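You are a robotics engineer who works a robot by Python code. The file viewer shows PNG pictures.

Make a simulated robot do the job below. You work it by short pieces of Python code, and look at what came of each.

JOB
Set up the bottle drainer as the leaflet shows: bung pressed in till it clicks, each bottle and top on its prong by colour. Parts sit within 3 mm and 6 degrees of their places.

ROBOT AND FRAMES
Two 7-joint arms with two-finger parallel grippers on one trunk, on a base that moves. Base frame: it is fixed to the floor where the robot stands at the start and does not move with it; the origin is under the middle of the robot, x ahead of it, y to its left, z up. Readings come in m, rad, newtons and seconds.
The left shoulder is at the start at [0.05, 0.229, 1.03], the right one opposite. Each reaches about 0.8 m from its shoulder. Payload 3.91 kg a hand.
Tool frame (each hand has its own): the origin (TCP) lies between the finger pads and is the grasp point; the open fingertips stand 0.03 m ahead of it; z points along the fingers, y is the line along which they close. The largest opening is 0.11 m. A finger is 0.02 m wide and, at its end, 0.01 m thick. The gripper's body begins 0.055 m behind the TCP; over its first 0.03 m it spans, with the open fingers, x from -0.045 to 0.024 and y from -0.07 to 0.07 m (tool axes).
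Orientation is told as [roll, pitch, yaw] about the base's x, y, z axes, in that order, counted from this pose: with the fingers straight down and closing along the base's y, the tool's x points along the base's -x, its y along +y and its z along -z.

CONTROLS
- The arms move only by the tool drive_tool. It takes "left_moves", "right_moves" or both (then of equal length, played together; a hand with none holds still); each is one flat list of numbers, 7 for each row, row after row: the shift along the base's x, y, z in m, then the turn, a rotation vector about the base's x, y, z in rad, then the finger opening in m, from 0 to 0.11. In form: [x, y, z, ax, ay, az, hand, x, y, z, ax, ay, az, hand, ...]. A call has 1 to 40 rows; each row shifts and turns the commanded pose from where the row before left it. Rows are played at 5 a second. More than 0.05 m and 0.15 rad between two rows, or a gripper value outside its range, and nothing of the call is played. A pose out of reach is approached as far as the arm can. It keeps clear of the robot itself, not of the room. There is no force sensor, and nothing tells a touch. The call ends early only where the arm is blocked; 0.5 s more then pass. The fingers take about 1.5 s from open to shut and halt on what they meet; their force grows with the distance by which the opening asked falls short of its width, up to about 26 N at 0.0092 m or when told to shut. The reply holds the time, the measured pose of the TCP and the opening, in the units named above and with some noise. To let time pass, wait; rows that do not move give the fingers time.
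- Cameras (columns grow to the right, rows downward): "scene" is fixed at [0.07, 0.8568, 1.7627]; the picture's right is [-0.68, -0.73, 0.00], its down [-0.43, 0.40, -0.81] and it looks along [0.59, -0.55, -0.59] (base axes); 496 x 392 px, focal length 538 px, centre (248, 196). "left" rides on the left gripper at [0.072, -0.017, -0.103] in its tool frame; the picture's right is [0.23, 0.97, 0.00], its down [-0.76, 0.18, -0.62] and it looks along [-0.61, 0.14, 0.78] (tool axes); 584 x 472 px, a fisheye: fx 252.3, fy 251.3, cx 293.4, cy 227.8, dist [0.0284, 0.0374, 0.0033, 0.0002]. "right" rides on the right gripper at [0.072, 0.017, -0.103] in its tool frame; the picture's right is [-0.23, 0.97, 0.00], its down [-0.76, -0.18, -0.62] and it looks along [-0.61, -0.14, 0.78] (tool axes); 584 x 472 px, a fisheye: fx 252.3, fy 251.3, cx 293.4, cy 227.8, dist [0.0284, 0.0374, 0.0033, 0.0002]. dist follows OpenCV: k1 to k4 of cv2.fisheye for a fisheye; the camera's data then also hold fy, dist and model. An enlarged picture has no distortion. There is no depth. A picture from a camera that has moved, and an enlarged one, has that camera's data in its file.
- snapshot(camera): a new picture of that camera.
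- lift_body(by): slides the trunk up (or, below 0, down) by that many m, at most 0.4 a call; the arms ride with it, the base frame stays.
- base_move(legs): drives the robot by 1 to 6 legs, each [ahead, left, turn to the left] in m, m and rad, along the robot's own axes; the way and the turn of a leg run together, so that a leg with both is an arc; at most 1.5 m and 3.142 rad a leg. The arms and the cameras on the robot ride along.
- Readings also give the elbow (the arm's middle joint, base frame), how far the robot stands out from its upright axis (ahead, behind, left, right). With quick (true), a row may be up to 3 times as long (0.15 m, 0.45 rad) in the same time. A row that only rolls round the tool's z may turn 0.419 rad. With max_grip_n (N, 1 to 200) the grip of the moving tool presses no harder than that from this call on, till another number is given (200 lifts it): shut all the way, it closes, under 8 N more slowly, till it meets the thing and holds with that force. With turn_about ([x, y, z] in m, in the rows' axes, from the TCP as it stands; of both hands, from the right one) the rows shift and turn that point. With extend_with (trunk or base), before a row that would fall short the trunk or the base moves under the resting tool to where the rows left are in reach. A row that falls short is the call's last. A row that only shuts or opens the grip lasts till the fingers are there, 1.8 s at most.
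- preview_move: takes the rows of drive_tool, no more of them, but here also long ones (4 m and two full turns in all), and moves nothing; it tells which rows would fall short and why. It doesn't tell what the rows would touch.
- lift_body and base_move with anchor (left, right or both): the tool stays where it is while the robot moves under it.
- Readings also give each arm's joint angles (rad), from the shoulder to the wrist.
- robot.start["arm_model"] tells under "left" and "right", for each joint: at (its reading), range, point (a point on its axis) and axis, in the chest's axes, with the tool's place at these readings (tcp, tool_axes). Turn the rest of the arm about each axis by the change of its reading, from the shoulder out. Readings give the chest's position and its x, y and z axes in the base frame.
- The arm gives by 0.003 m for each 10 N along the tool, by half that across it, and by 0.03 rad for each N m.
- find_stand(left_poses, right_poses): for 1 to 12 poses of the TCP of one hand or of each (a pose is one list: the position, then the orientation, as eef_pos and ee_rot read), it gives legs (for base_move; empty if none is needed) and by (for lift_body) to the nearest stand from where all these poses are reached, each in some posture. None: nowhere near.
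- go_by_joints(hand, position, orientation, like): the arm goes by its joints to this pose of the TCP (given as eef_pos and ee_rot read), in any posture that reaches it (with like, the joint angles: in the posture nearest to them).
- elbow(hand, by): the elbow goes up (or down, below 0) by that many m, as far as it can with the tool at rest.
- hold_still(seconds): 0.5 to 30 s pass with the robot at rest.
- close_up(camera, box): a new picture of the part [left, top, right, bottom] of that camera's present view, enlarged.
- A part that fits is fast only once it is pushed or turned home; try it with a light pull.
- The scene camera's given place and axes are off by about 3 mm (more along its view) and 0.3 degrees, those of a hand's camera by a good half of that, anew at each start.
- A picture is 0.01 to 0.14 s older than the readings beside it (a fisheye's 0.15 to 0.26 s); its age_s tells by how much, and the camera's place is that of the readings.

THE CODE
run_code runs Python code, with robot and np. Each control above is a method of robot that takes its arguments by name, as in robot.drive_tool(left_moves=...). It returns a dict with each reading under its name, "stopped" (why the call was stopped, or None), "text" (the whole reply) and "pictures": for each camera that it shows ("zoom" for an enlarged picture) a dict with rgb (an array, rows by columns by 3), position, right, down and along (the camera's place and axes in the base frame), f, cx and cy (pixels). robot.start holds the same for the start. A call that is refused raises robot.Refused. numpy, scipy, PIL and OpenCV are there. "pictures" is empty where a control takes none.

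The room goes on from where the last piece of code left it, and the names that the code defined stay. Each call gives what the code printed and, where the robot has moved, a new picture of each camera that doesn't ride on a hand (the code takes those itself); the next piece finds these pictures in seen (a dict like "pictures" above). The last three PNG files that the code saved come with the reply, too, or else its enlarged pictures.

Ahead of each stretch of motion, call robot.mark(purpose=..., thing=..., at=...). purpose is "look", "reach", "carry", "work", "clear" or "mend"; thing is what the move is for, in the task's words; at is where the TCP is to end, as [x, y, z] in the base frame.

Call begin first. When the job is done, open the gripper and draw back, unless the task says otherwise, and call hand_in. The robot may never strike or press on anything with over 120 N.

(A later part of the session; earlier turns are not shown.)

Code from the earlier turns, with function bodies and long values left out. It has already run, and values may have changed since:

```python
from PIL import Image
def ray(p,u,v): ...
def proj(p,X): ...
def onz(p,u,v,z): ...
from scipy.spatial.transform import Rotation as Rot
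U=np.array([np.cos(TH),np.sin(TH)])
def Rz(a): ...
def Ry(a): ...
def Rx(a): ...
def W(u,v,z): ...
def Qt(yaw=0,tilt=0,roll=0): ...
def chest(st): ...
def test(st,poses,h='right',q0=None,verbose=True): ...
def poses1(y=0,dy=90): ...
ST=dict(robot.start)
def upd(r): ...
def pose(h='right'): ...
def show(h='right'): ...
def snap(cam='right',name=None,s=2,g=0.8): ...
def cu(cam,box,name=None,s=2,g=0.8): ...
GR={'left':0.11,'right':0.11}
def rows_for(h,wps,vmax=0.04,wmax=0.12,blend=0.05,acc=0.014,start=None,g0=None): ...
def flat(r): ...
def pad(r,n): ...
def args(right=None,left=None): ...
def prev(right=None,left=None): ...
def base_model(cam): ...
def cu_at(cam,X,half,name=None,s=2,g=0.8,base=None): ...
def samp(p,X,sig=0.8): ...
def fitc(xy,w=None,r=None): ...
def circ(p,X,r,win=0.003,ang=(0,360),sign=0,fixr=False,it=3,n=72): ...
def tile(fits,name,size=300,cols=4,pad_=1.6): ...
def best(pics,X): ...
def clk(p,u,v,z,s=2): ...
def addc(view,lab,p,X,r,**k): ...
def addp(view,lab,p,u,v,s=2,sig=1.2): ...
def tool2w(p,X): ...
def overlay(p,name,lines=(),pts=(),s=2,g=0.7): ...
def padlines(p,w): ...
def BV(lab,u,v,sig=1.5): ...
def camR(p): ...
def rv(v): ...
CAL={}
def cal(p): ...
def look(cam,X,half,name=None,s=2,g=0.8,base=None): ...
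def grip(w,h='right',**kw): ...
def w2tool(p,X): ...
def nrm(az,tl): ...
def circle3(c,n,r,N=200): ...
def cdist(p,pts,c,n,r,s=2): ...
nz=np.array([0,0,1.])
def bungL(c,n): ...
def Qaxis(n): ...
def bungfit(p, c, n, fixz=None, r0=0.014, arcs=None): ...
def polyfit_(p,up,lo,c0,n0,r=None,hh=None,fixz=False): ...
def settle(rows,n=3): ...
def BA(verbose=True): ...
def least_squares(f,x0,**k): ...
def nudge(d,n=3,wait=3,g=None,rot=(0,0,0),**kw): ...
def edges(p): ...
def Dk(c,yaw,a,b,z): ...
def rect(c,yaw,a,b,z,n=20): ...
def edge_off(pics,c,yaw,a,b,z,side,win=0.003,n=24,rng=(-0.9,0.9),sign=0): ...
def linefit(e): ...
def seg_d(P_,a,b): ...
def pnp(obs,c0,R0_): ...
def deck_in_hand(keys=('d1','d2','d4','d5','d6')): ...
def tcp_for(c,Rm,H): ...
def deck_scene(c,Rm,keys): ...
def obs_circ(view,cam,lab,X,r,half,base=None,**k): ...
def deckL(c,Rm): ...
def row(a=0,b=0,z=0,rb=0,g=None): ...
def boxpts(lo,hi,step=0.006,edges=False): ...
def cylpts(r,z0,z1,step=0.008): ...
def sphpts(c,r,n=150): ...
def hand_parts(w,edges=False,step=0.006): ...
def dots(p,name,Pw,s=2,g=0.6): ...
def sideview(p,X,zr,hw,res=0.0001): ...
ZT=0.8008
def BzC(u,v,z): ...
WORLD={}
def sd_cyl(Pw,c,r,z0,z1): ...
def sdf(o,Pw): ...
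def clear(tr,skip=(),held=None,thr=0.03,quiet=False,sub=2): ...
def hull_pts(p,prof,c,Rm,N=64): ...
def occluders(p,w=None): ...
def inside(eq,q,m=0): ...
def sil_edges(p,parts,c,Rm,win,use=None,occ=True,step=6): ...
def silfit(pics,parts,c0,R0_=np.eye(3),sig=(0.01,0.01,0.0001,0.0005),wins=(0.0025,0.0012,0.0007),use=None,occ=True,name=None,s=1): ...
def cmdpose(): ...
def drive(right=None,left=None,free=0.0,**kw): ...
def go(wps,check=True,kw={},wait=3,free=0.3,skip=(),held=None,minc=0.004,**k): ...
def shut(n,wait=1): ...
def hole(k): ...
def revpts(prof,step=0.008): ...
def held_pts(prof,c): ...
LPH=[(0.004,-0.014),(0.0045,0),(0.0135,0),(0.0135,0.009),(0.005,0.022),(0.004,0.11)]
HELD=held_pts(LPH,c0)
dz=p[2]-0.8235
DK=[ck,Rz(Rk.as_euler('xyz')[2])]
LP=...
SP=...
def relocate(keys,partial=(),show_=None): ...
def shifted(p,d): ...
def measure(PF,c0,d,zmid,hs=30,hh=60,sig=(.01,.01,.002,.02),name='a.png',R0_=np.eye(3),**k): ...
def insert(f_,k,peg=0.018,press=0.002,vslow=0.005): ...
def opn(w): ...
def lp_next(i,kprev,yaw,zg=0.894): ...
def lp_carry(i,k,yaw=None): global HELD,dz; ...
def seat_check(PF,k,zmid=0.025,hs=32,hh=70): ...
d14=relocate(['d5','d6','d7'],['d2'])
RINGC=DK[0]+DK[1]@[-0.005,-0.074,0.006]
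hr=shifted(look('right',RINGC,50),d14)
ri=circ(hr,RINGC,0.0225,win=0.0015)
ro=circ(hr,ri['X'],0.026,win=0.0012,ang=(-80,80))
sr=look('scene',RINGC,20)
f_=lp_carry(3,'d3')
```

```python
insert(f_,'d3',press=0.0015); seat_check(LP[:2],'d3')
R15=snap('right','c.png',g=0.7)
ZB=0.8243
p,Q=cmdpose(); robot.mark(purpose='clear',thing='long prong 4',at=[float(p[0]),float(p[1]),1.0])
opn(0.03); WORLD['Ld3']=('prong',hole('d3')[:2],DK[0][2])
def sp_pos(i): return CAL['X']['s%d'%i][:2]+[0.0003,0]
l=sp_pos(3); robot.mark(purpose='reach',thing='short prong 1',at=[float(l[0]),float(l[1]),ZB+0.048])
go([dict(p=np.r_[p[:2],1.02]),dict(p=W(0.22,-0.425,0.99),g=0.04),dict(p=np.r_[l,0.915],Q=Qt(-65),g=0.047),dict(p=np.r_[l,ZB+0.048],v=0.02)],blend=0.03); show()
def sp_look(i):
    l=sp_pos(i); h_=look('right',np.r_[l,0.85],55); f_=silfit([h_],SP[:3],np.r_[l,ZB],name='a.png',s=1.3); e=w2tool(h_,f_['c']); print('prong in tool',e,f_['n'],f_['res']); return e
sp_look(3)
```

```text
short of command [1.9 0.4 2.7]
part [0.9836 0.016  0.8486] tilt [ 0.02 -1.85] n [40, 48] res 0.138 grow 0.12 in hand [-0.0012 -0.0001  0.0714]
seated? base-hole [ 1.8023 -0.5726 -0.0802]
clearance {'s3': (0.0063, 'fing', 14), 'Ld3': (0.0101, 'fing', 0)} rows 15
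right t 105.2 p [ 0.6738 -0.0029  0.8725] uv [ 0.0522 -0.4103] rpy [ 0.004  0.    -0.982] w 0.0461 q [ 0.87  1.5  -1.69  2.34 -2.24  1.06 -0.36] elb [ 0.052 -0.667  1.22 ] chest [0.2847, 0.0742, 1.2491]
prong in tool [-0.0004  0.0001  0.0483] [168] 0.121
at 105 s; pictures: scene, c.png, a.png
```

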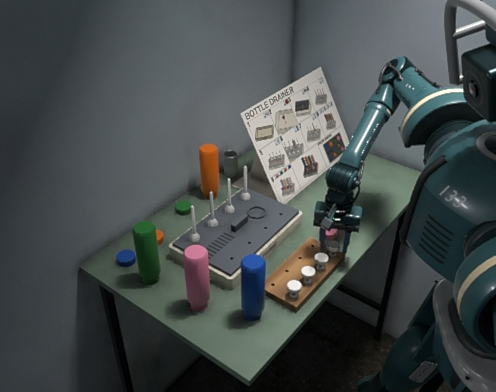

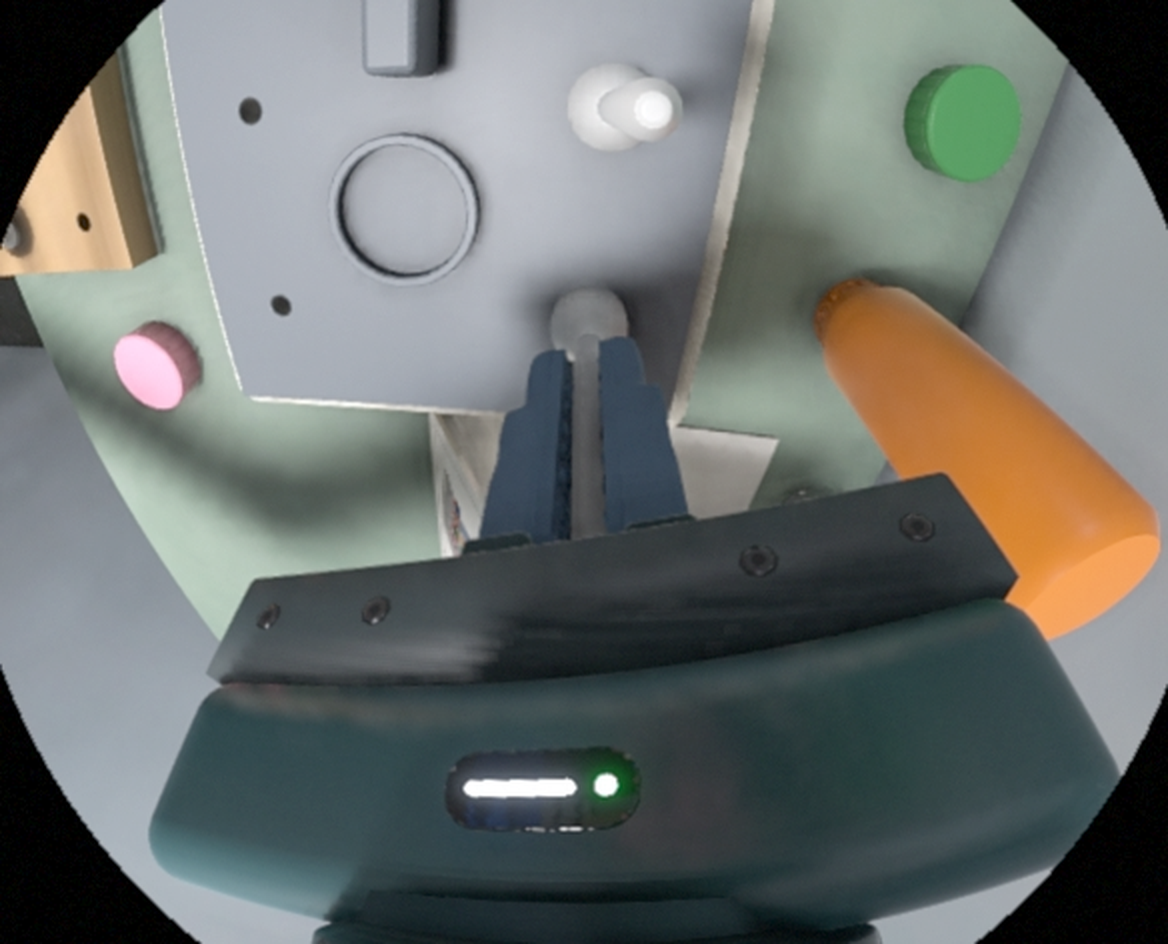

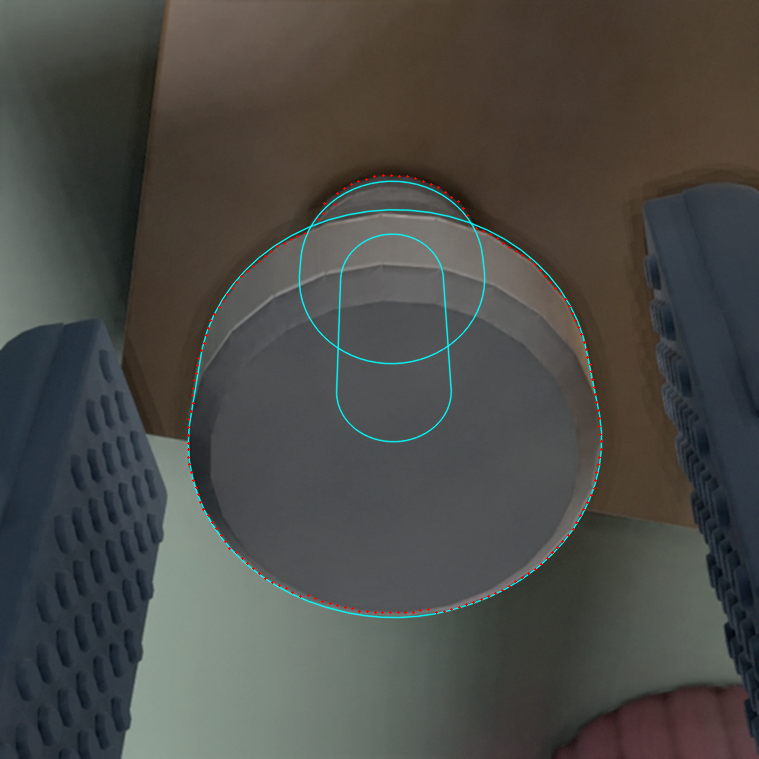

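```python
def scene_fit(PF,c0,zmid,hs,**k):
    p=look('scene',c0+[0,0,zmid],hs); return silfit([p],PF,c0,**k)
for k in ('d0','d1','d2','d3'):
    f1=scene_fit(LP[:2],hole(k)+[0,0,0.0005],0.055,35,sig=(.01,.01,.0001,.02)); print(k,np.round((f1['c']-hole(k))*1e3,2),'tilt',np.round(np.degrees(f1['R'][:2,2]),2),f1['n'],f1['res'])
SPH=[(0.002,-0.018),(0.0045,0),(0.009,0),(0.009,0.003),(0.005,0.004),(0.017,0.024),(0.017,0.036)]
def sp_carry(i,k,n):
    global HELD,dz
    shut(7); show(); l=sp_pos(i)
    if not 0.03<ST['right_gripper_width']<0.036: raise RuntimeError('grip')
    HELD=held_pts(SPH,np.r_[l,ZB]); WORLD.pop('s%d'%i)
    p,Q=cmdpose(); H=hole(k); dz=pose()[0][2]-ZB
    robot.mark(purpose='carry',thing='short prong %d'%n,at=[float(H[0]),float(H[1]),float(H[2]+dz)])
    go([dict(p=p+[0,0,0.028],v=0.018,b=0.004),dict(p=p+np.r_[0.02*U,0.07],b=0.03),dict(p=np.r_[H[:2],H[2]+dz+0.056],b=0.02),dict(p=np.r_[H[:2],H[2]+dz+0.042],v=0.02)],held=HELD,skip=('block','table')); show()
    d=relocate([x for x in ('d4','d5','d6','d7') if x!=k and 'L'+x not in WORLD],[k])
    t,Q=pose(); f_=measure(SP,t-[0,0,dz],d,0.012,hs=24,hh=65,sig=(.01,.01,.002,.03),name='b.png')
    print('tip-hole',(f_['c']+f_['R']@[0,0,-0.018]-H)*1e3); return f_
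f_=sp_carry(3,'d7',1)
```

```text
d0 [-0.69  0.54  0.5 ] tilt [-0.1   0.21] [95] 0.073
d1 [0.39 0.08 0.5 ] tilt [-0.48  0.41] [91] 0.107
d2 [-0.25  0.47  0.5 ] tilt [-0.01  0.08] [90] 0.111
d3 [ 0.93 -0.59  0.5 ] tilt [-0.31  0.37] [90] 0.119
right t 106.8 p [ 0.6739 -0.0028  0.8727] uv [ 0.0524 -0.4102] rpy [ 0.004  0.    -0.982] w 0.0333 q [ 0.87  1.5  -1.69  2.34 -2.24  1.06 -0.36] elb [ 0.052 -0.667  1.22 ] chest [0.2847, 0.0742, 1.2491]
clearance {} rows 9
right t 109.3 p [ 0.8619 -0.0074  0.9408] uv [ 0.2374 -0.4435] rpy [ 0.004  0.    -0.982] w 0.0333 q [ 1.04  1.5  -1.4   1.83 -1.7   1.23 -1.04] elb [ 0.059 -0.665  1.232] chest [0.2842, 0.074, 1.2499]
reloc ['d6', 'd7'] [-0.72  0.5  -1.04] res [-0.18  0.04  0.19 -0.12]
part [ 0.8607 -0.0058  0.892 ] tilt [ 1.09 -1.61] n [63, 85] res 0.09 grow -0.31 in hand [ 0.0012 -0.0001  0.0475]
tip-hole [-1.5552  0.7834 25.3877]
at 109 s; pictures: scene, b.png
```

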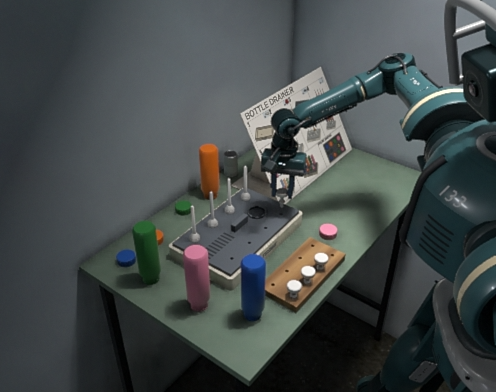

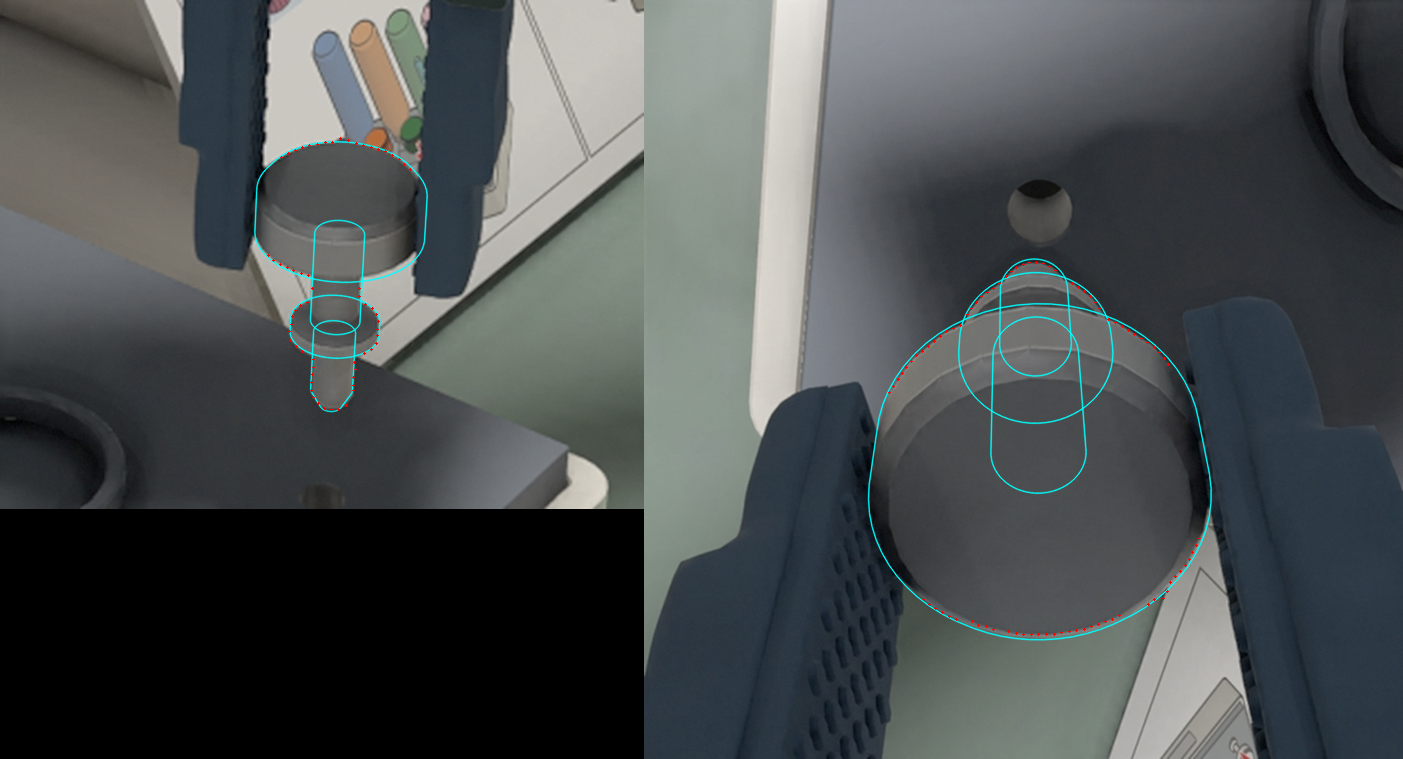

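```python
SP=[[(0.009,0),(0.009,0.003)],[(0.005,0.003),(0.005,0.0248)],[(0.0169,0.0248),(0.0169,0.0335),(0.015,0.0355)],[(0.00425,0),(0.00425,-0.014),(0.0022,-0.018)]]
t,Q=pose(); d=relocate(['d6'],['d7']); f_=measure(SP,t-[0,0,dz],d,0.012,hs=24,hh=65,sig=(.01,.01,.002,.03),name=None); print('tip-hole',(f_['c']+f_['R']@[0,0,-0.018]-hole('d7'))*1e3)
insert(f_,'d7',press=0.0012); seat_check(SP[:3],'d7',0.015,24,65)
def sp_next(i,kprev,n):
    p,Q=cmdpose(); robot.mark(purpose='clear',thing='short prong %d'%(n-1),at=[float(p[0]),float(p[1]),0.94])
    opn(0.047); WORLD['L'+kprev]=('cyl',hole(kprev)[:2],0.017,DK[0][2],DK[0][2]+0.036)
    l=sp_pos(i); robot.mark(purpose='reach',thing='short prong %d'%n,at=[float(l[0]),float(l[1]),ZB+0.048])
    go([dict(p=np.r_[p[:2],0.945],v=0.025),dict(p=np.r_[l,0.92]),dict(p=np.r_[l,ZB+0.048],v=0.02)],blend=0.025); show()
    e=sp_look(i)
    if abs(e[0])>0.003 or abs(e[1])>0.002: raise RuntimeError('off centre')
sp_next(2,'d7',2)
f_=sp_carry(2,'d6',2)
```

```text
reloc ['d6', 'd7'] [-0.71  0.49 -1.04] res [-0.18  0.04  0.19 -0.13]
part [ 0.8608 -0.006   0.8923] tilt [ 0.89 -0.75] n [66, 88] res 0.111 grow -0.05 in hand [ 0.001  -0.0001  0.0473]
tip-hole [-1.4391  0.3273 25.5955]
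short of command [-1.1  0.5  3.8]
part [ 0.8628 -0.0071  0.8492] tilt [ 0.18 -0.67] n [53, 88] res 0.083 grow 0.46 in hand [-0.0007 -0.0002  0.0493]
seated? base-hole [ 0.9253 -1.0285  0.5196]
clearance {'Ld7': (0.0057, 'fing', 0), 's2': (0.0062, 'fing', 10)} rows 11
right t 114.9 p [0.6635 0.0575 0.8726] uv [ 0.0513 -0.3491] rpy [ 0.003 -0.001 -0.983] w 0.0468 q [ 0.9   1.29 -1.63  2.3  -2.22  1.2  -0.24] elb [ 0.09  -0.625  1.18 ] chest [0.2834, 0.0741, 1.2497]
prong in tool [-0.0017 -0.0003  0.048 ] [160] 0.086
right t 116.7 p [0.6636 0.0575 0.8727] uv [ 0.0514 -0.3491] rpy [ 0.003 -0.001 -0.983] w 0.033 q [ 0.9   1.29 -1.63  2.3  -2.22  1.2  -0.24] elb [ 0.088 -0.623  1.183] chest [0.2834, 0.0741, 1.2497]
clearance {} rows 9
right t 119.2 p [0.8481 0.0674 0.9394] uv [ 0.2352 -0.3675] rpy [ 0.003 -0.001 -0.983] w 0.033 q [ 1.09  1.31 -1.4   1.82 -1.76  1.32 -0.87] elb [ 0.093 -0.622  1.21 ] chest [0.2834, 0.0741, 1.2497]
reloc ['d5', 'd6'] [-0.4   0.39 -1.13] res [-0.15  0.06  0.17 -0.14]
part [0.8474 0.0676 0.8919] tilt [ 0.56 -0.71] n [67, 89] res 0.071 grow 0.12 in hand [-0.0001 -0.      0.0463]
tip-hole [-0.9499  1.1476 25.2036]
at 119 s; pictures: scene, a.png, b.png
```

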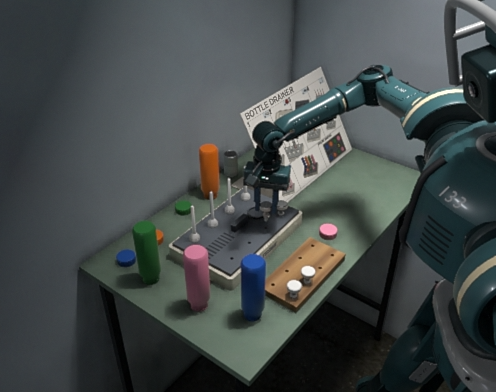

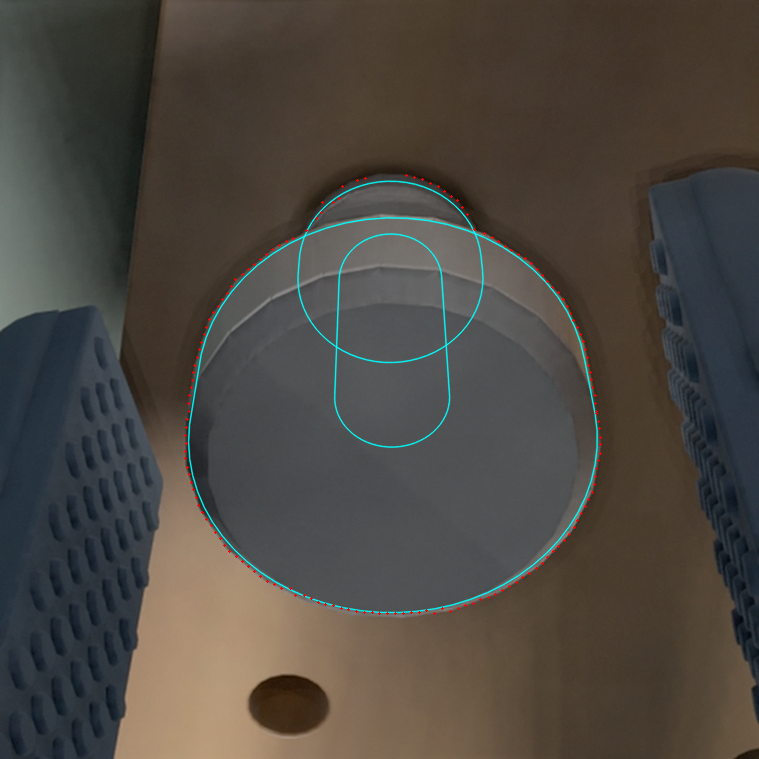

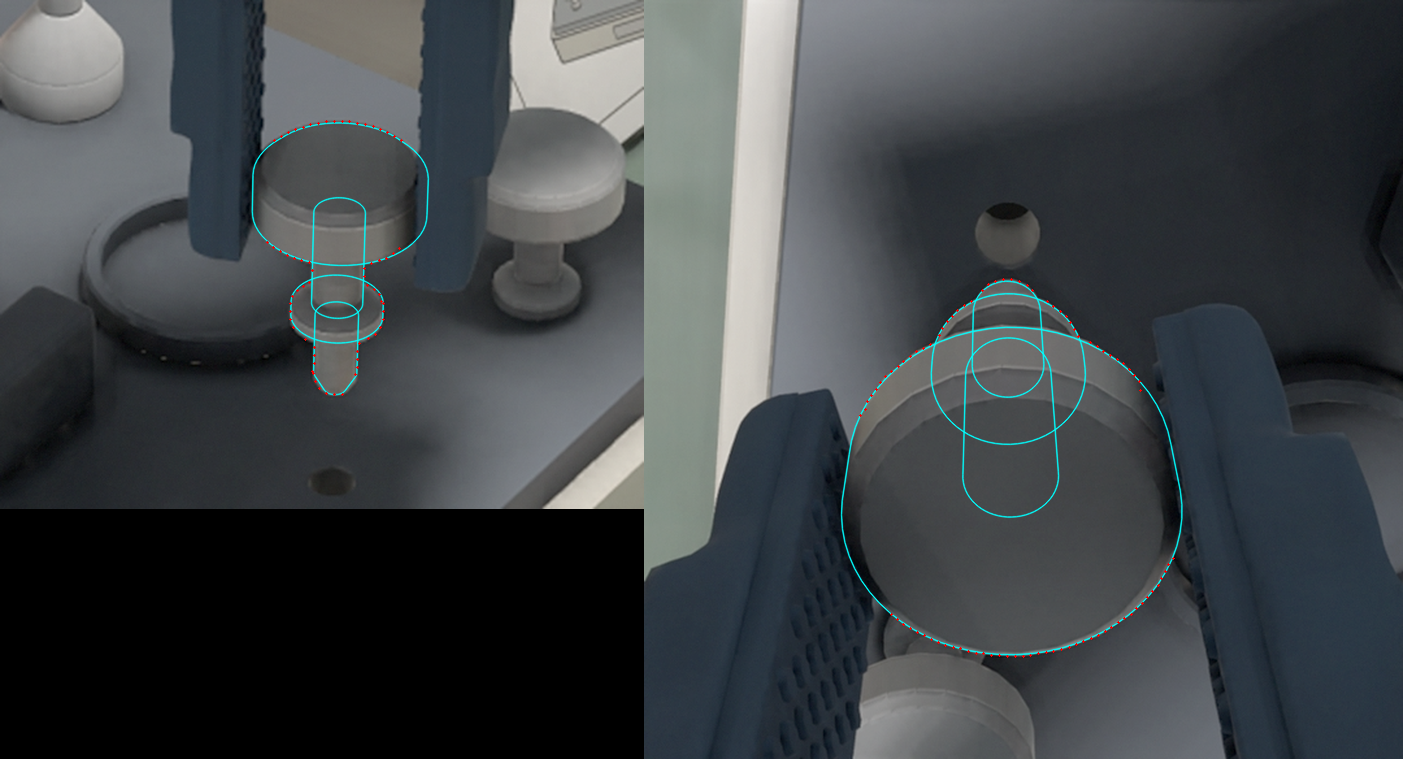

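```python
insert(f_,'d6',press=0.001); seat_check(SP[:3],'d6',0.015,24,65)
sp_next(1,'d6',3)
f_=sp_carry(1,'d5',3)
```

```text
short of command [-0.6  0.1  4.2]
part [0.8486 0.0668 0.8502] tilt [-0. -0.] n [24, 26] res 0.142 grow 0.14 in hand [0.0007 0.0003 0.0488]
seated? base-hole [0.3808 0.16   1.4867]
clearance {'s1': (0.0062, 'fing', 10), 'Ld6': (0.0063, 'fing', 1)} rows 11
right t 125.0 p [0.6558 0.1146 0.8725] uv [ 0.0524 -0.2915] rpy [ 0.005  0.001 -0.983] w 0.0473 q [ 0.94  1.08 -1.59  2.22 -2.18  1.31 -0.16] elb [ 0.114 -0.571  1.153] chest [0.2848, 0.0756, 1.248]
prong in tool [-0.      0.0004  0.0481] [168] 0.104
right t 126.6 p [0.6556 0.1148 0.8726] uv [ 0.0523 -0.2912] rpy [ 0.005  0.001 -0.983] w 0.033 q [ 0.94  1.08 -1.59  2.22 -2.18  1.31 -0.16] elb [ 0.114 -0.571  1.153] chest [0.2848, 0.0756, 1.248]
clearance {} rows 9
right t 129.1 p [0.8335 0.1394 0.9386] uv [ 0.2318 -0.2941] rpy [ 0.005  0.001 -0.983] w 0.033 q [ 1.16  1.11 -1.43  1.75 -1.79  1.38 -0.74] elb [ 0.121 -0.568  1.189] chest [0.285, 0.075, 1.2511]
reloc ['d4'] [-0.37 -0.7  -0.05] res [-0.03  0.02]
part [0.8333 0.1389 0.8907] tilt [ 0.34 -0.87] n [61, 87] res 0.139 grow 0.28 in hand [0.    0.    0.048]
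tip-hole [-1.3319 -0.2155 24.0164]
at 129 s; pictures: scene, a.png, b.png
```

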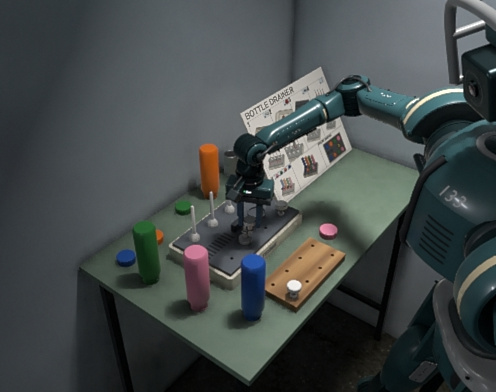

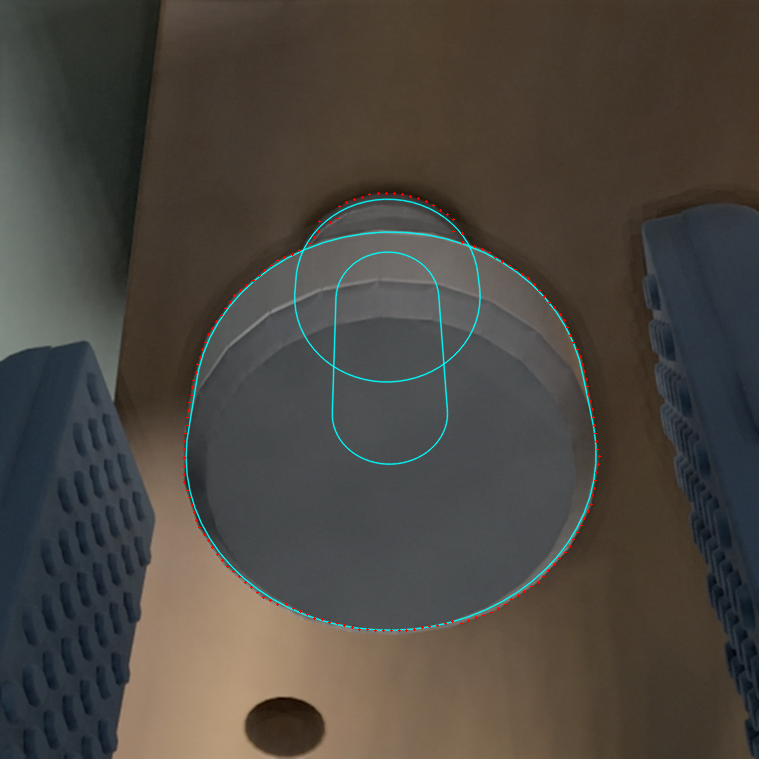

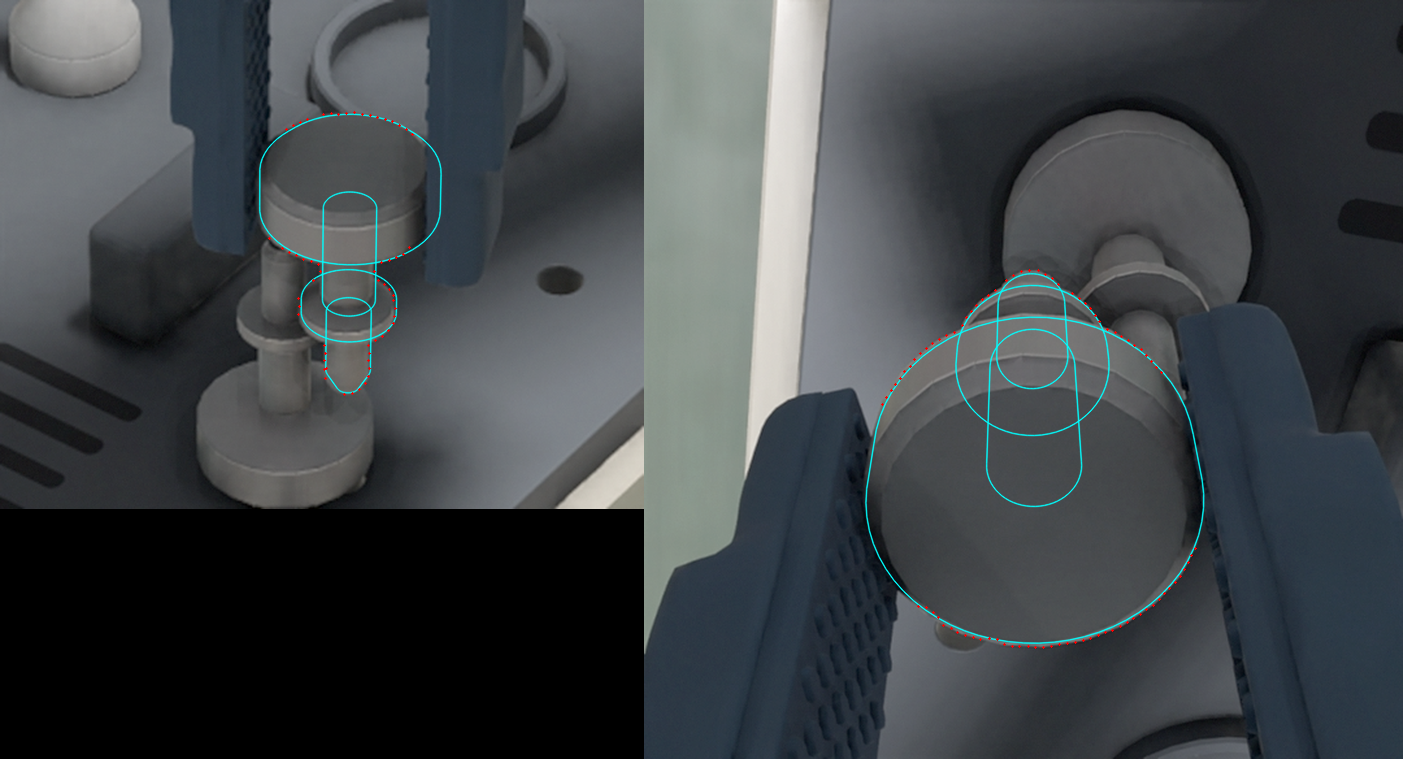

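```python
R16=snap('right','a.png',g=0.7)
s16=look('scene',DK[0]+DK[1]@[-0.04,0,0.02],50,'b.png',g=0.6)
FLIP=np.diag([1.,-1.,-1.])
H=hole('d5'); c0=H+DK[1]@[0.012,0.0,0.0355]
ps=look('scene',H+[0,0,0.03],24); ph=shifted(look('right',H+[0,0,0.03],65),np.array([-0.0004,-0.0007,0]))
X0=onz(ph,*proj(ph,H),H[2])
fu=silfit([ps,ph],SP,c0,FLIP,sig=(.02,.02,.0005,.002),wins=(0.005,0.003,0.0015,0.0008),name='c.png',s=1.3); print(fu['c'],DK[1].T@(fu['c']-DK[0]),fu['n'],fu['res'])
```

```text
[0.8458 0.1438 0.8847] [-0.0491  0.0392  0.036 ] [78, 78] 0.137
at 129 s; pictures: a.png, b.png, c.png
```

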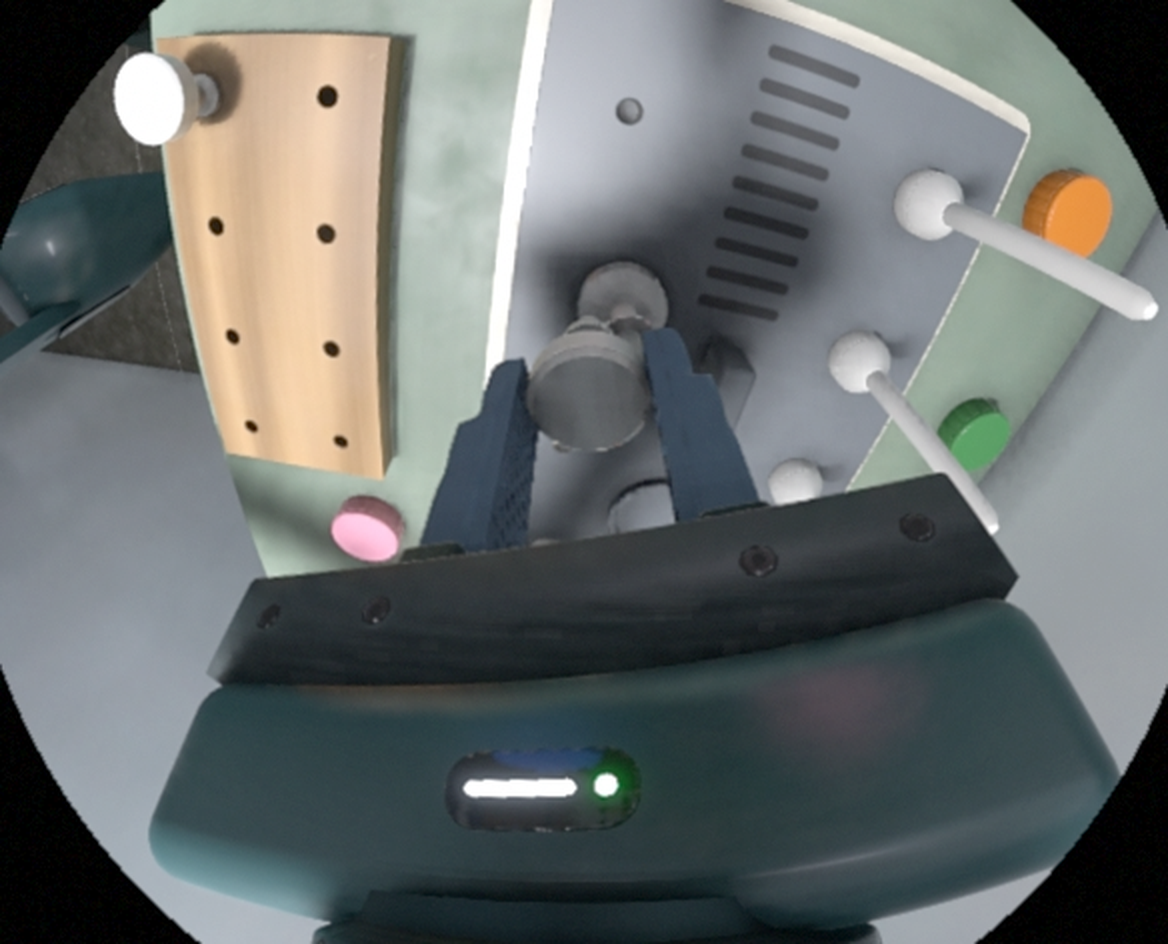

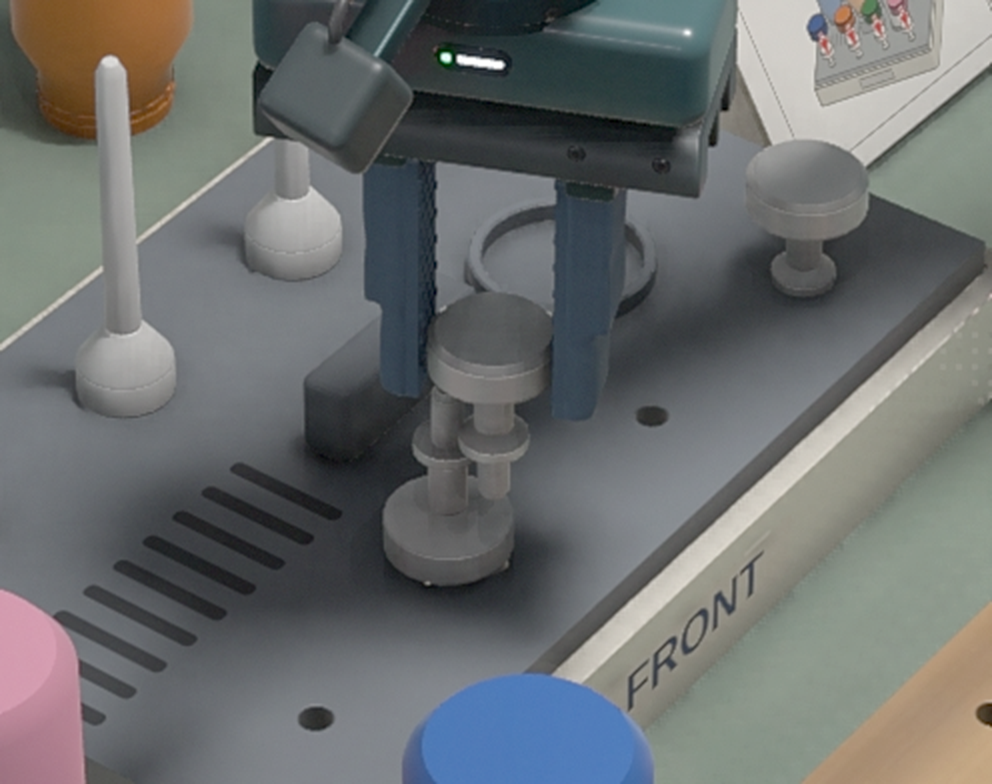

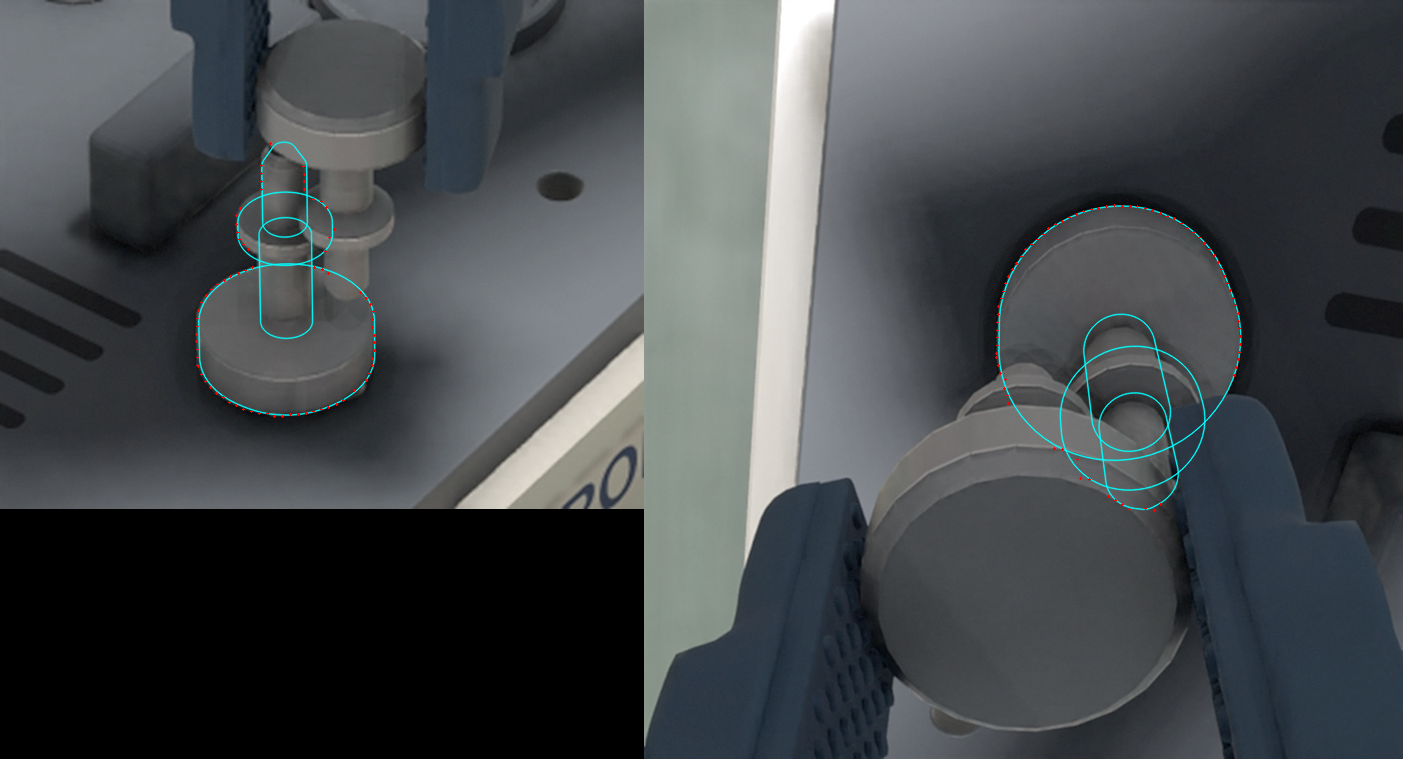

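```python
WORLD.pop('Ld6'); UP=fu['c'].copy(); WORLD['upside']=('cyl',UP[:2],0.009,DK[0][2],DK[0][2]+0.054); WORLD['upside_head']=('cyl',UP[:2],0.017,DK[0][2],DK[0][2]+0.011)
p,Q=cmdpose(); H=hole('d6'); t,Qm=pose(); inh=Qm.T@(f_['c']-(t+[-0.0004,-0.0007,0])); print(inh)
away=(f_['c']-UP)[:2]; away/=np.linalg.norm(away); Qn=Qt(-110)
tgt=H+[0,0,0.0215]-Qn@inh
robot.mark(purpose='mend',thing='short prong 3',at=[float(H[0]),float(H[1]),float(H[2]+dz)])
go([dict(p=p+np.r_[0.012*away,0.004],v=0.012,b=0.005),dict(p=np.r_[tgt[:2],p[2]],Q=Qn,b=0.01),dict(p=tgt,v=0.012)],held=HELD,skip=('upside',),minc=0.002,kw=dict(max_grip_n=11)); show()
def peg_look(k,PF=SP,name='b.png'):
    global inh
    H=hole(k); b=cal(snap('right')); p=look('right',H,22,base=b); f=circ(p,H,0.00485,win=0.002,ang=(95,265),fixr=True)
    e=H-f['X']; print('hole seen off by',np.round(-e*1e3,2),'res',round(f['res']*1e3,2))
    o,dr=ray(p,*proj(p,f['X'])); d=e-dr*(e@dr)
    t,Q=b['tcp']; c0=t+Q@inh+d
    ps=look('scene',H+[0,0,0.02],20); ps['tcp']=(ps['tcp'][0]+d,ps['tcp'][1]); ph=shifted(look('right',H+[0,0,0.03],60,base=b),d)
    f_=silfit([ps,ph],PF,c0,sig=(.01,.01,.002,.03),s=1); tip=f_['c']+f_['R']@[0,0,-0.018]
    print('tip-hole',np.round((tip-H)*1e3,2),'tilt',np.round(np.degrees(f_['R'][:2,2]),2),f_['n'],f_['res'],'in hand',w2tool(ph,f_['c']))
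    Ls=[circle3(H,nz,0.00485),circle3(tip+f_['R']@[0,0,0.004],f_['R'][:,2],0.00425),circle3(tip,f_['R'][:,2],0.0022)]
    p1=look('scene',H+[0,0,0.005],9); a=overlay(p1,None,Ls,s=1.49,g=0.5)[:584]; b_=overlay(shifted(p,d),None,Ls,s=1,g=0.5)
    top=np.hstack([a,b_]); bot=np.pad(f_['img'],((0,0),(0,top.shape[1]-f_['img'].shape[1]),(0,0)))
    Image.fromarray(np.vstack([top,bot])).save(name); f_['tip']=tip; return f_
f_=peg_look('d6')
```

```text
[0.     0.     0.0479]
clearance {'tray': (0.004, 'held', 11), 'upside_head': (0.0131, 'held', 0)} rows 11
right t 132.0 p [0.8483 0.0666 0.9182] uv [ 0.2353 -0.3683] rpy [-0.003  0.002 -1.764] w 0.0328 q [ 1.04  1.29 -1.4   1.78 -1.78  1.27 -0.1 ] elb [ 0.095 -0.617  1.2  ] chest [0.285, 0.075, 1.2511]
hole seen off by [ 0.09  0.17 -0.  ] res 0.05
tip-hole [-0.19  0.51  3.35] tilt [ 0.22 -0.98] [46, 90] 0.109 in hand [ 0.0001 -0.0001  0.0483]
at 132 s; pictures: scene, b.png
```

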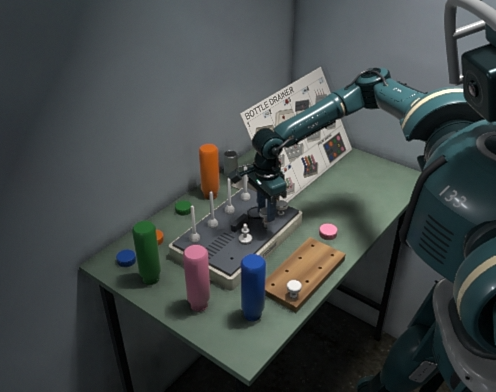

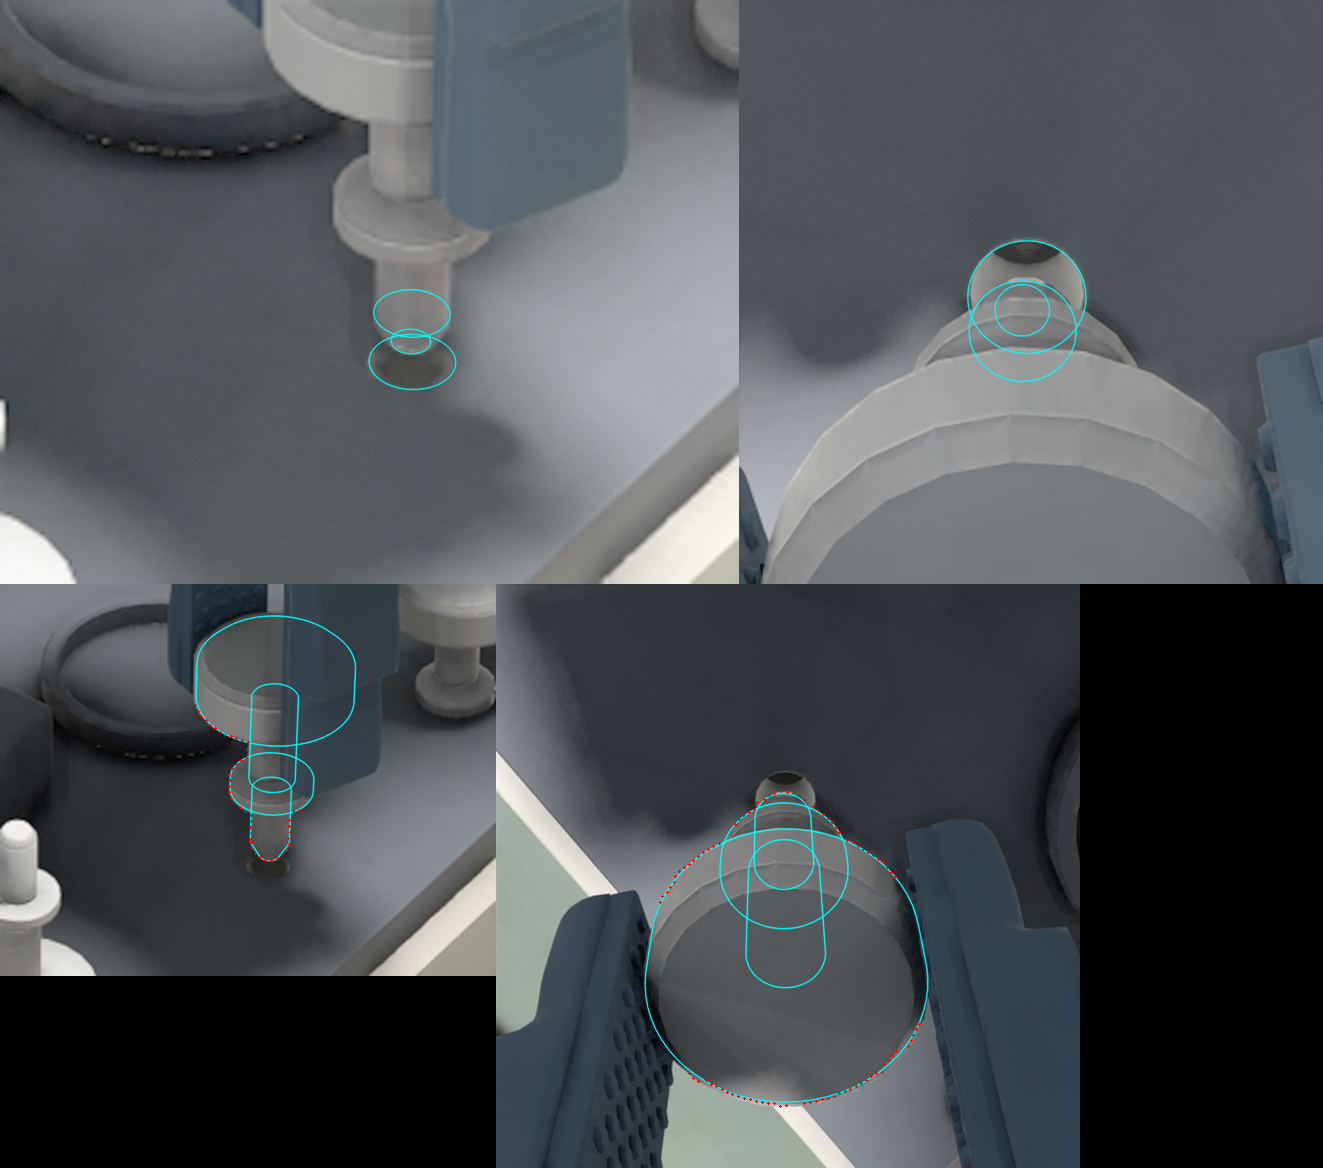

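```python
def enter(f_,k,PF=SP):
    H=hole(k); e=H-f_['tip']; z0=pose()[0][2]; g=GR['right']; dn=e[2]-0.0065
    rows=np.array([[e[0]*0.8,e[1]*0.8,0.3*e[2],0,0,0,g]]+[[0,0,(dn-0.3*e[2])/3,0,0,0,g]]*3)
    drive(right=settle(rows,3)); t,Q=pose()
    ph=look('right',H+[0,0,0.03],60); ps=look('scene',H+[0,0,0.02],20)
    f2=silfit([ps,ph],PF[:3],f_['c']+[e[0],e[1],dn],f_['R'],sig=(.01,.01,.003,.03),name='a.png'); dep=(H[2]-(f2['c'][2]-0.018))*1e3
    print('went',round((t[2]-z0)*1e3,1),'of',round(dn*1e3,1),'depth',round(dep,1),'base-hole',np.round((f2['c']-H)*1e3,2),'tilt',np.round(np.degrees(f2['R'][:2,2]),2),f2['n'],f2['res'])
    if dep<4.5 or f2['n'][1]<55 or np.linalg.norm((f2['c']-H)[:2])>0.002: raise RuntimeError('not entered')
    rest=H[2]-f2['c'][2]-0.001
    drive(right=settle(np.array([[0,0,rest/3,0,0,0,g]]*3),3))
    ph=look('right',H+[0,0,0.02],60); ps=look('scene',H+[0,0,0.02],20)
    f3=silfit([ps,ph],PF[:3],H,sig=(.01,.01,.003,.03),name='b.png'); print('seated: base-hole',np.round((f3['c']-H)*1e3,2),'tilt',np.round(np.degrees(f3['R'][:2,2]),2),f3['n'],f3['res'],'short',np.round((pose()[0]-cmdpose()[0])*1e3,1))
enter(f_,'d6')
```

```text
went -10.9 of -9.8 depth 5.8 base-hole [-0.11  0.86 12.16] tilt [ 0.09 -1.  ] [30, 89] 0.113
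seated: base-hole [-0.83  1.01  1.31] tilt [ 0.11 -0.78] [32, 94] 0.075 short [-1.   0.7  1.6]
at 135 s; pictures: scene, a.png, b.png
```

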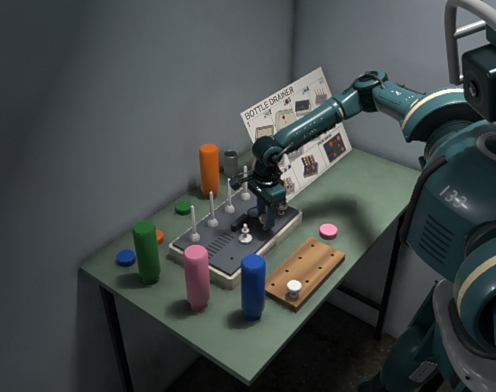

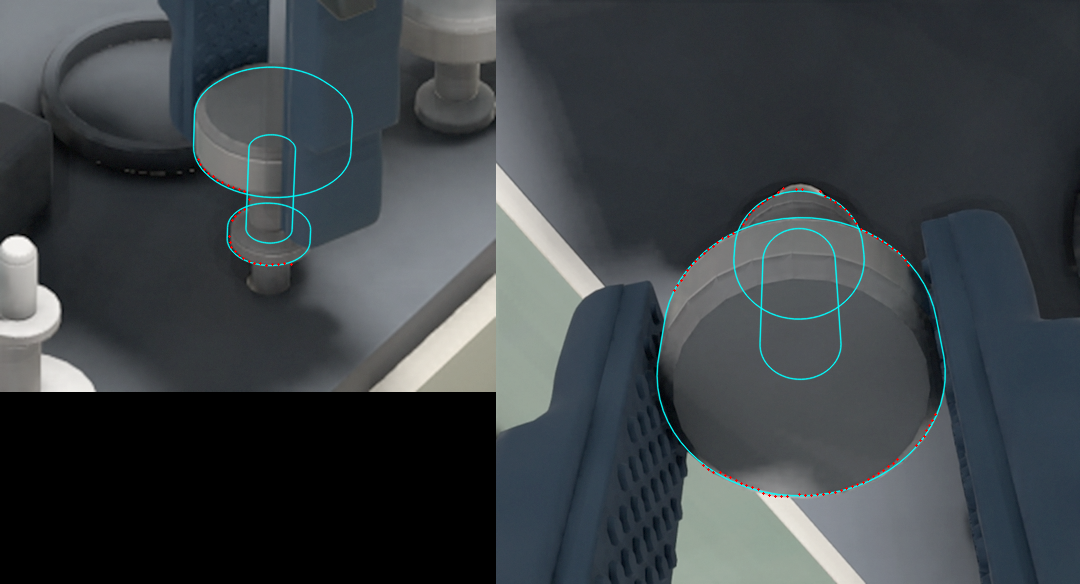

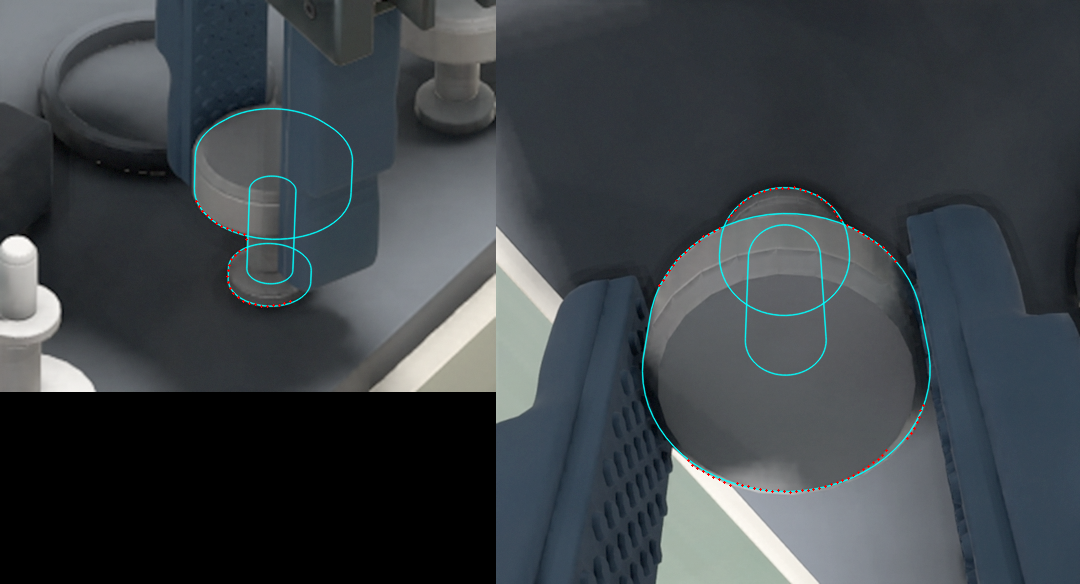

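```python
WORLD['Ld6']=('cyl',hole('d6')[:2],0.017,DK[0][2],DK[0][2]+0.036)
f1=silfit([look('scene',UP-[0,0,0.01],20),look('right',UP-[0,0,0.01],60)],SP,UP,FLIP,sig=(.01,.01,.0005,.002),name='a.png'); print(f1['c'],UP,f1['n'],f1['res'])
UP=f1['c'].copy(); ZDK=DK[0][2]
Q1=Qt(-180,-60); fw=np.r_[U,0]
apex=np.r_[UP[:2],ZDK+0.0018]+0.0025*fw; G1=apex-Q1@[-0.01,0,0.03]
hc_t=Q1.T@(np.r_[UP[:2],ZDK+0.0062]-G1); print('head centre in tool',hc_t)
Q2=Qt(-90,46); SET=W(0.125,-0.665,ZT+0.0188); G2=SET-Q2@hc_t
axis2=Q2@Q1.T@np.array([0,0,-1.]); print('head direction when lying',axis2)
Q3=Qt(-90,-64); G3=SET-[0,0,0.0013]-Q3@[0,0,0.02]
Q4=Qt(-110,8); G4=hole('d5')+[0,0,0.052]-Q4@[0,0,0.02]
p,Q=cmdpose()
wA=[dict(p=p+[0,0,0.05],v=0.025),dict(p=G1-0.035*Q1[:,2]+[0,0,0.03],Q=Q1),dict(p=G1,v=0.012)]
wB=[dict(p=G1+[0,0,0.05]-0.02*fw,v=0.02),dict(p=W(0.12,-0.45,0.95),Q=Qt(-135,-5)),dict(p=G2+[0,0,0.05],Q=Q2),dict(p=G2,v=0.012)]
wC=[dict(p=G2-0.04*Q2[:,2]),dict(p=SET+[0,0,0.075],Q=Qt(-90,-10)),dict(p=G3-0.04*Q3[:,2],Q=Q3),dict(p=G3)]
wD=[dict(p=G3+[0,0,0.06]),dict(p=W(0.15,-0.45,0.95),Q=Qt(-100,-15)),dict(p=G4+[0,0,0.03],Q=Q4),dict(p=G4)]
st=(p,Q); allrows=[]
for nm,w,g0,sk in (('A',wA,0.047,()),('B',wB,0.033,('upside','upside_head')),('C',wC,0.047,('upside','upside_head')),('D',wD,0.033,('upside','upside_head'))):
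    rows,tr=rows_for('right',w,start=st,g0=g0,blend=0.03); print(nm,end=' '); clear(tr,skip=sk,thr=0.025)
    for x in w:
        Qn=x.get('Q',st[1]); allrows.append(np.r_[x['p']-st[0],Rot.from_matrix(Qn@st[1].T).as_rotvec(),0.04]); st=(np.array(x['p']),Qn)
allrows=np.array(allrows); print(np.linalg.norm(allrows[:,:3],axis=1).sum(),np.linalg.norm(allrows[:,3:6],axis=1).sum()); prev(allrows)
```

```text
[0.8451 0.1438 0.8851] [0.8458 0.1438 0.8847] [99, 125] 0.1
head centre in tool [-0.0074 -0.      0.0256]
head direction when lying [ 0.1471 -0.9499  0.2756]
A clearance {'tray': (0.0025, 'fing', 21), 'upside_head': (0.0064, 'fing', 21), 'Ld6': (0.0065, 'fing', 1), 'upside': (0.0127, 'fing', 11), 'handle': (0.0197, 'fing', 0)} rows 21
B clearance {'tray': (0.0025, 'fing', 0), 'table': (0.0032, 'fing', 28), 'cap_pink': (0.0166, 'cam', 28), 'Ld6': (0.0249, 'fing', 5)} rows 28
C clearance {'table': (0.0032, 'fing', 0), 'cap_pink': (0.0166, 'cam', 0)} rows 20
D clearance {'table': (0.0041, 'fing', 0)} rows 16
1.4134788999798418 7.183600926372904
preview: right hand would fall short: row 2, 3, 4, 5, 10 (row 2: joint 5 at its end (1 is at the shoulder); short by 0.031 m and 0.524 rad; another posture of the arm reaches the last pose; with extend_with the robot looks for a place from which the rows are in reach)
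at 135 s; pictures: scene, a.png
```

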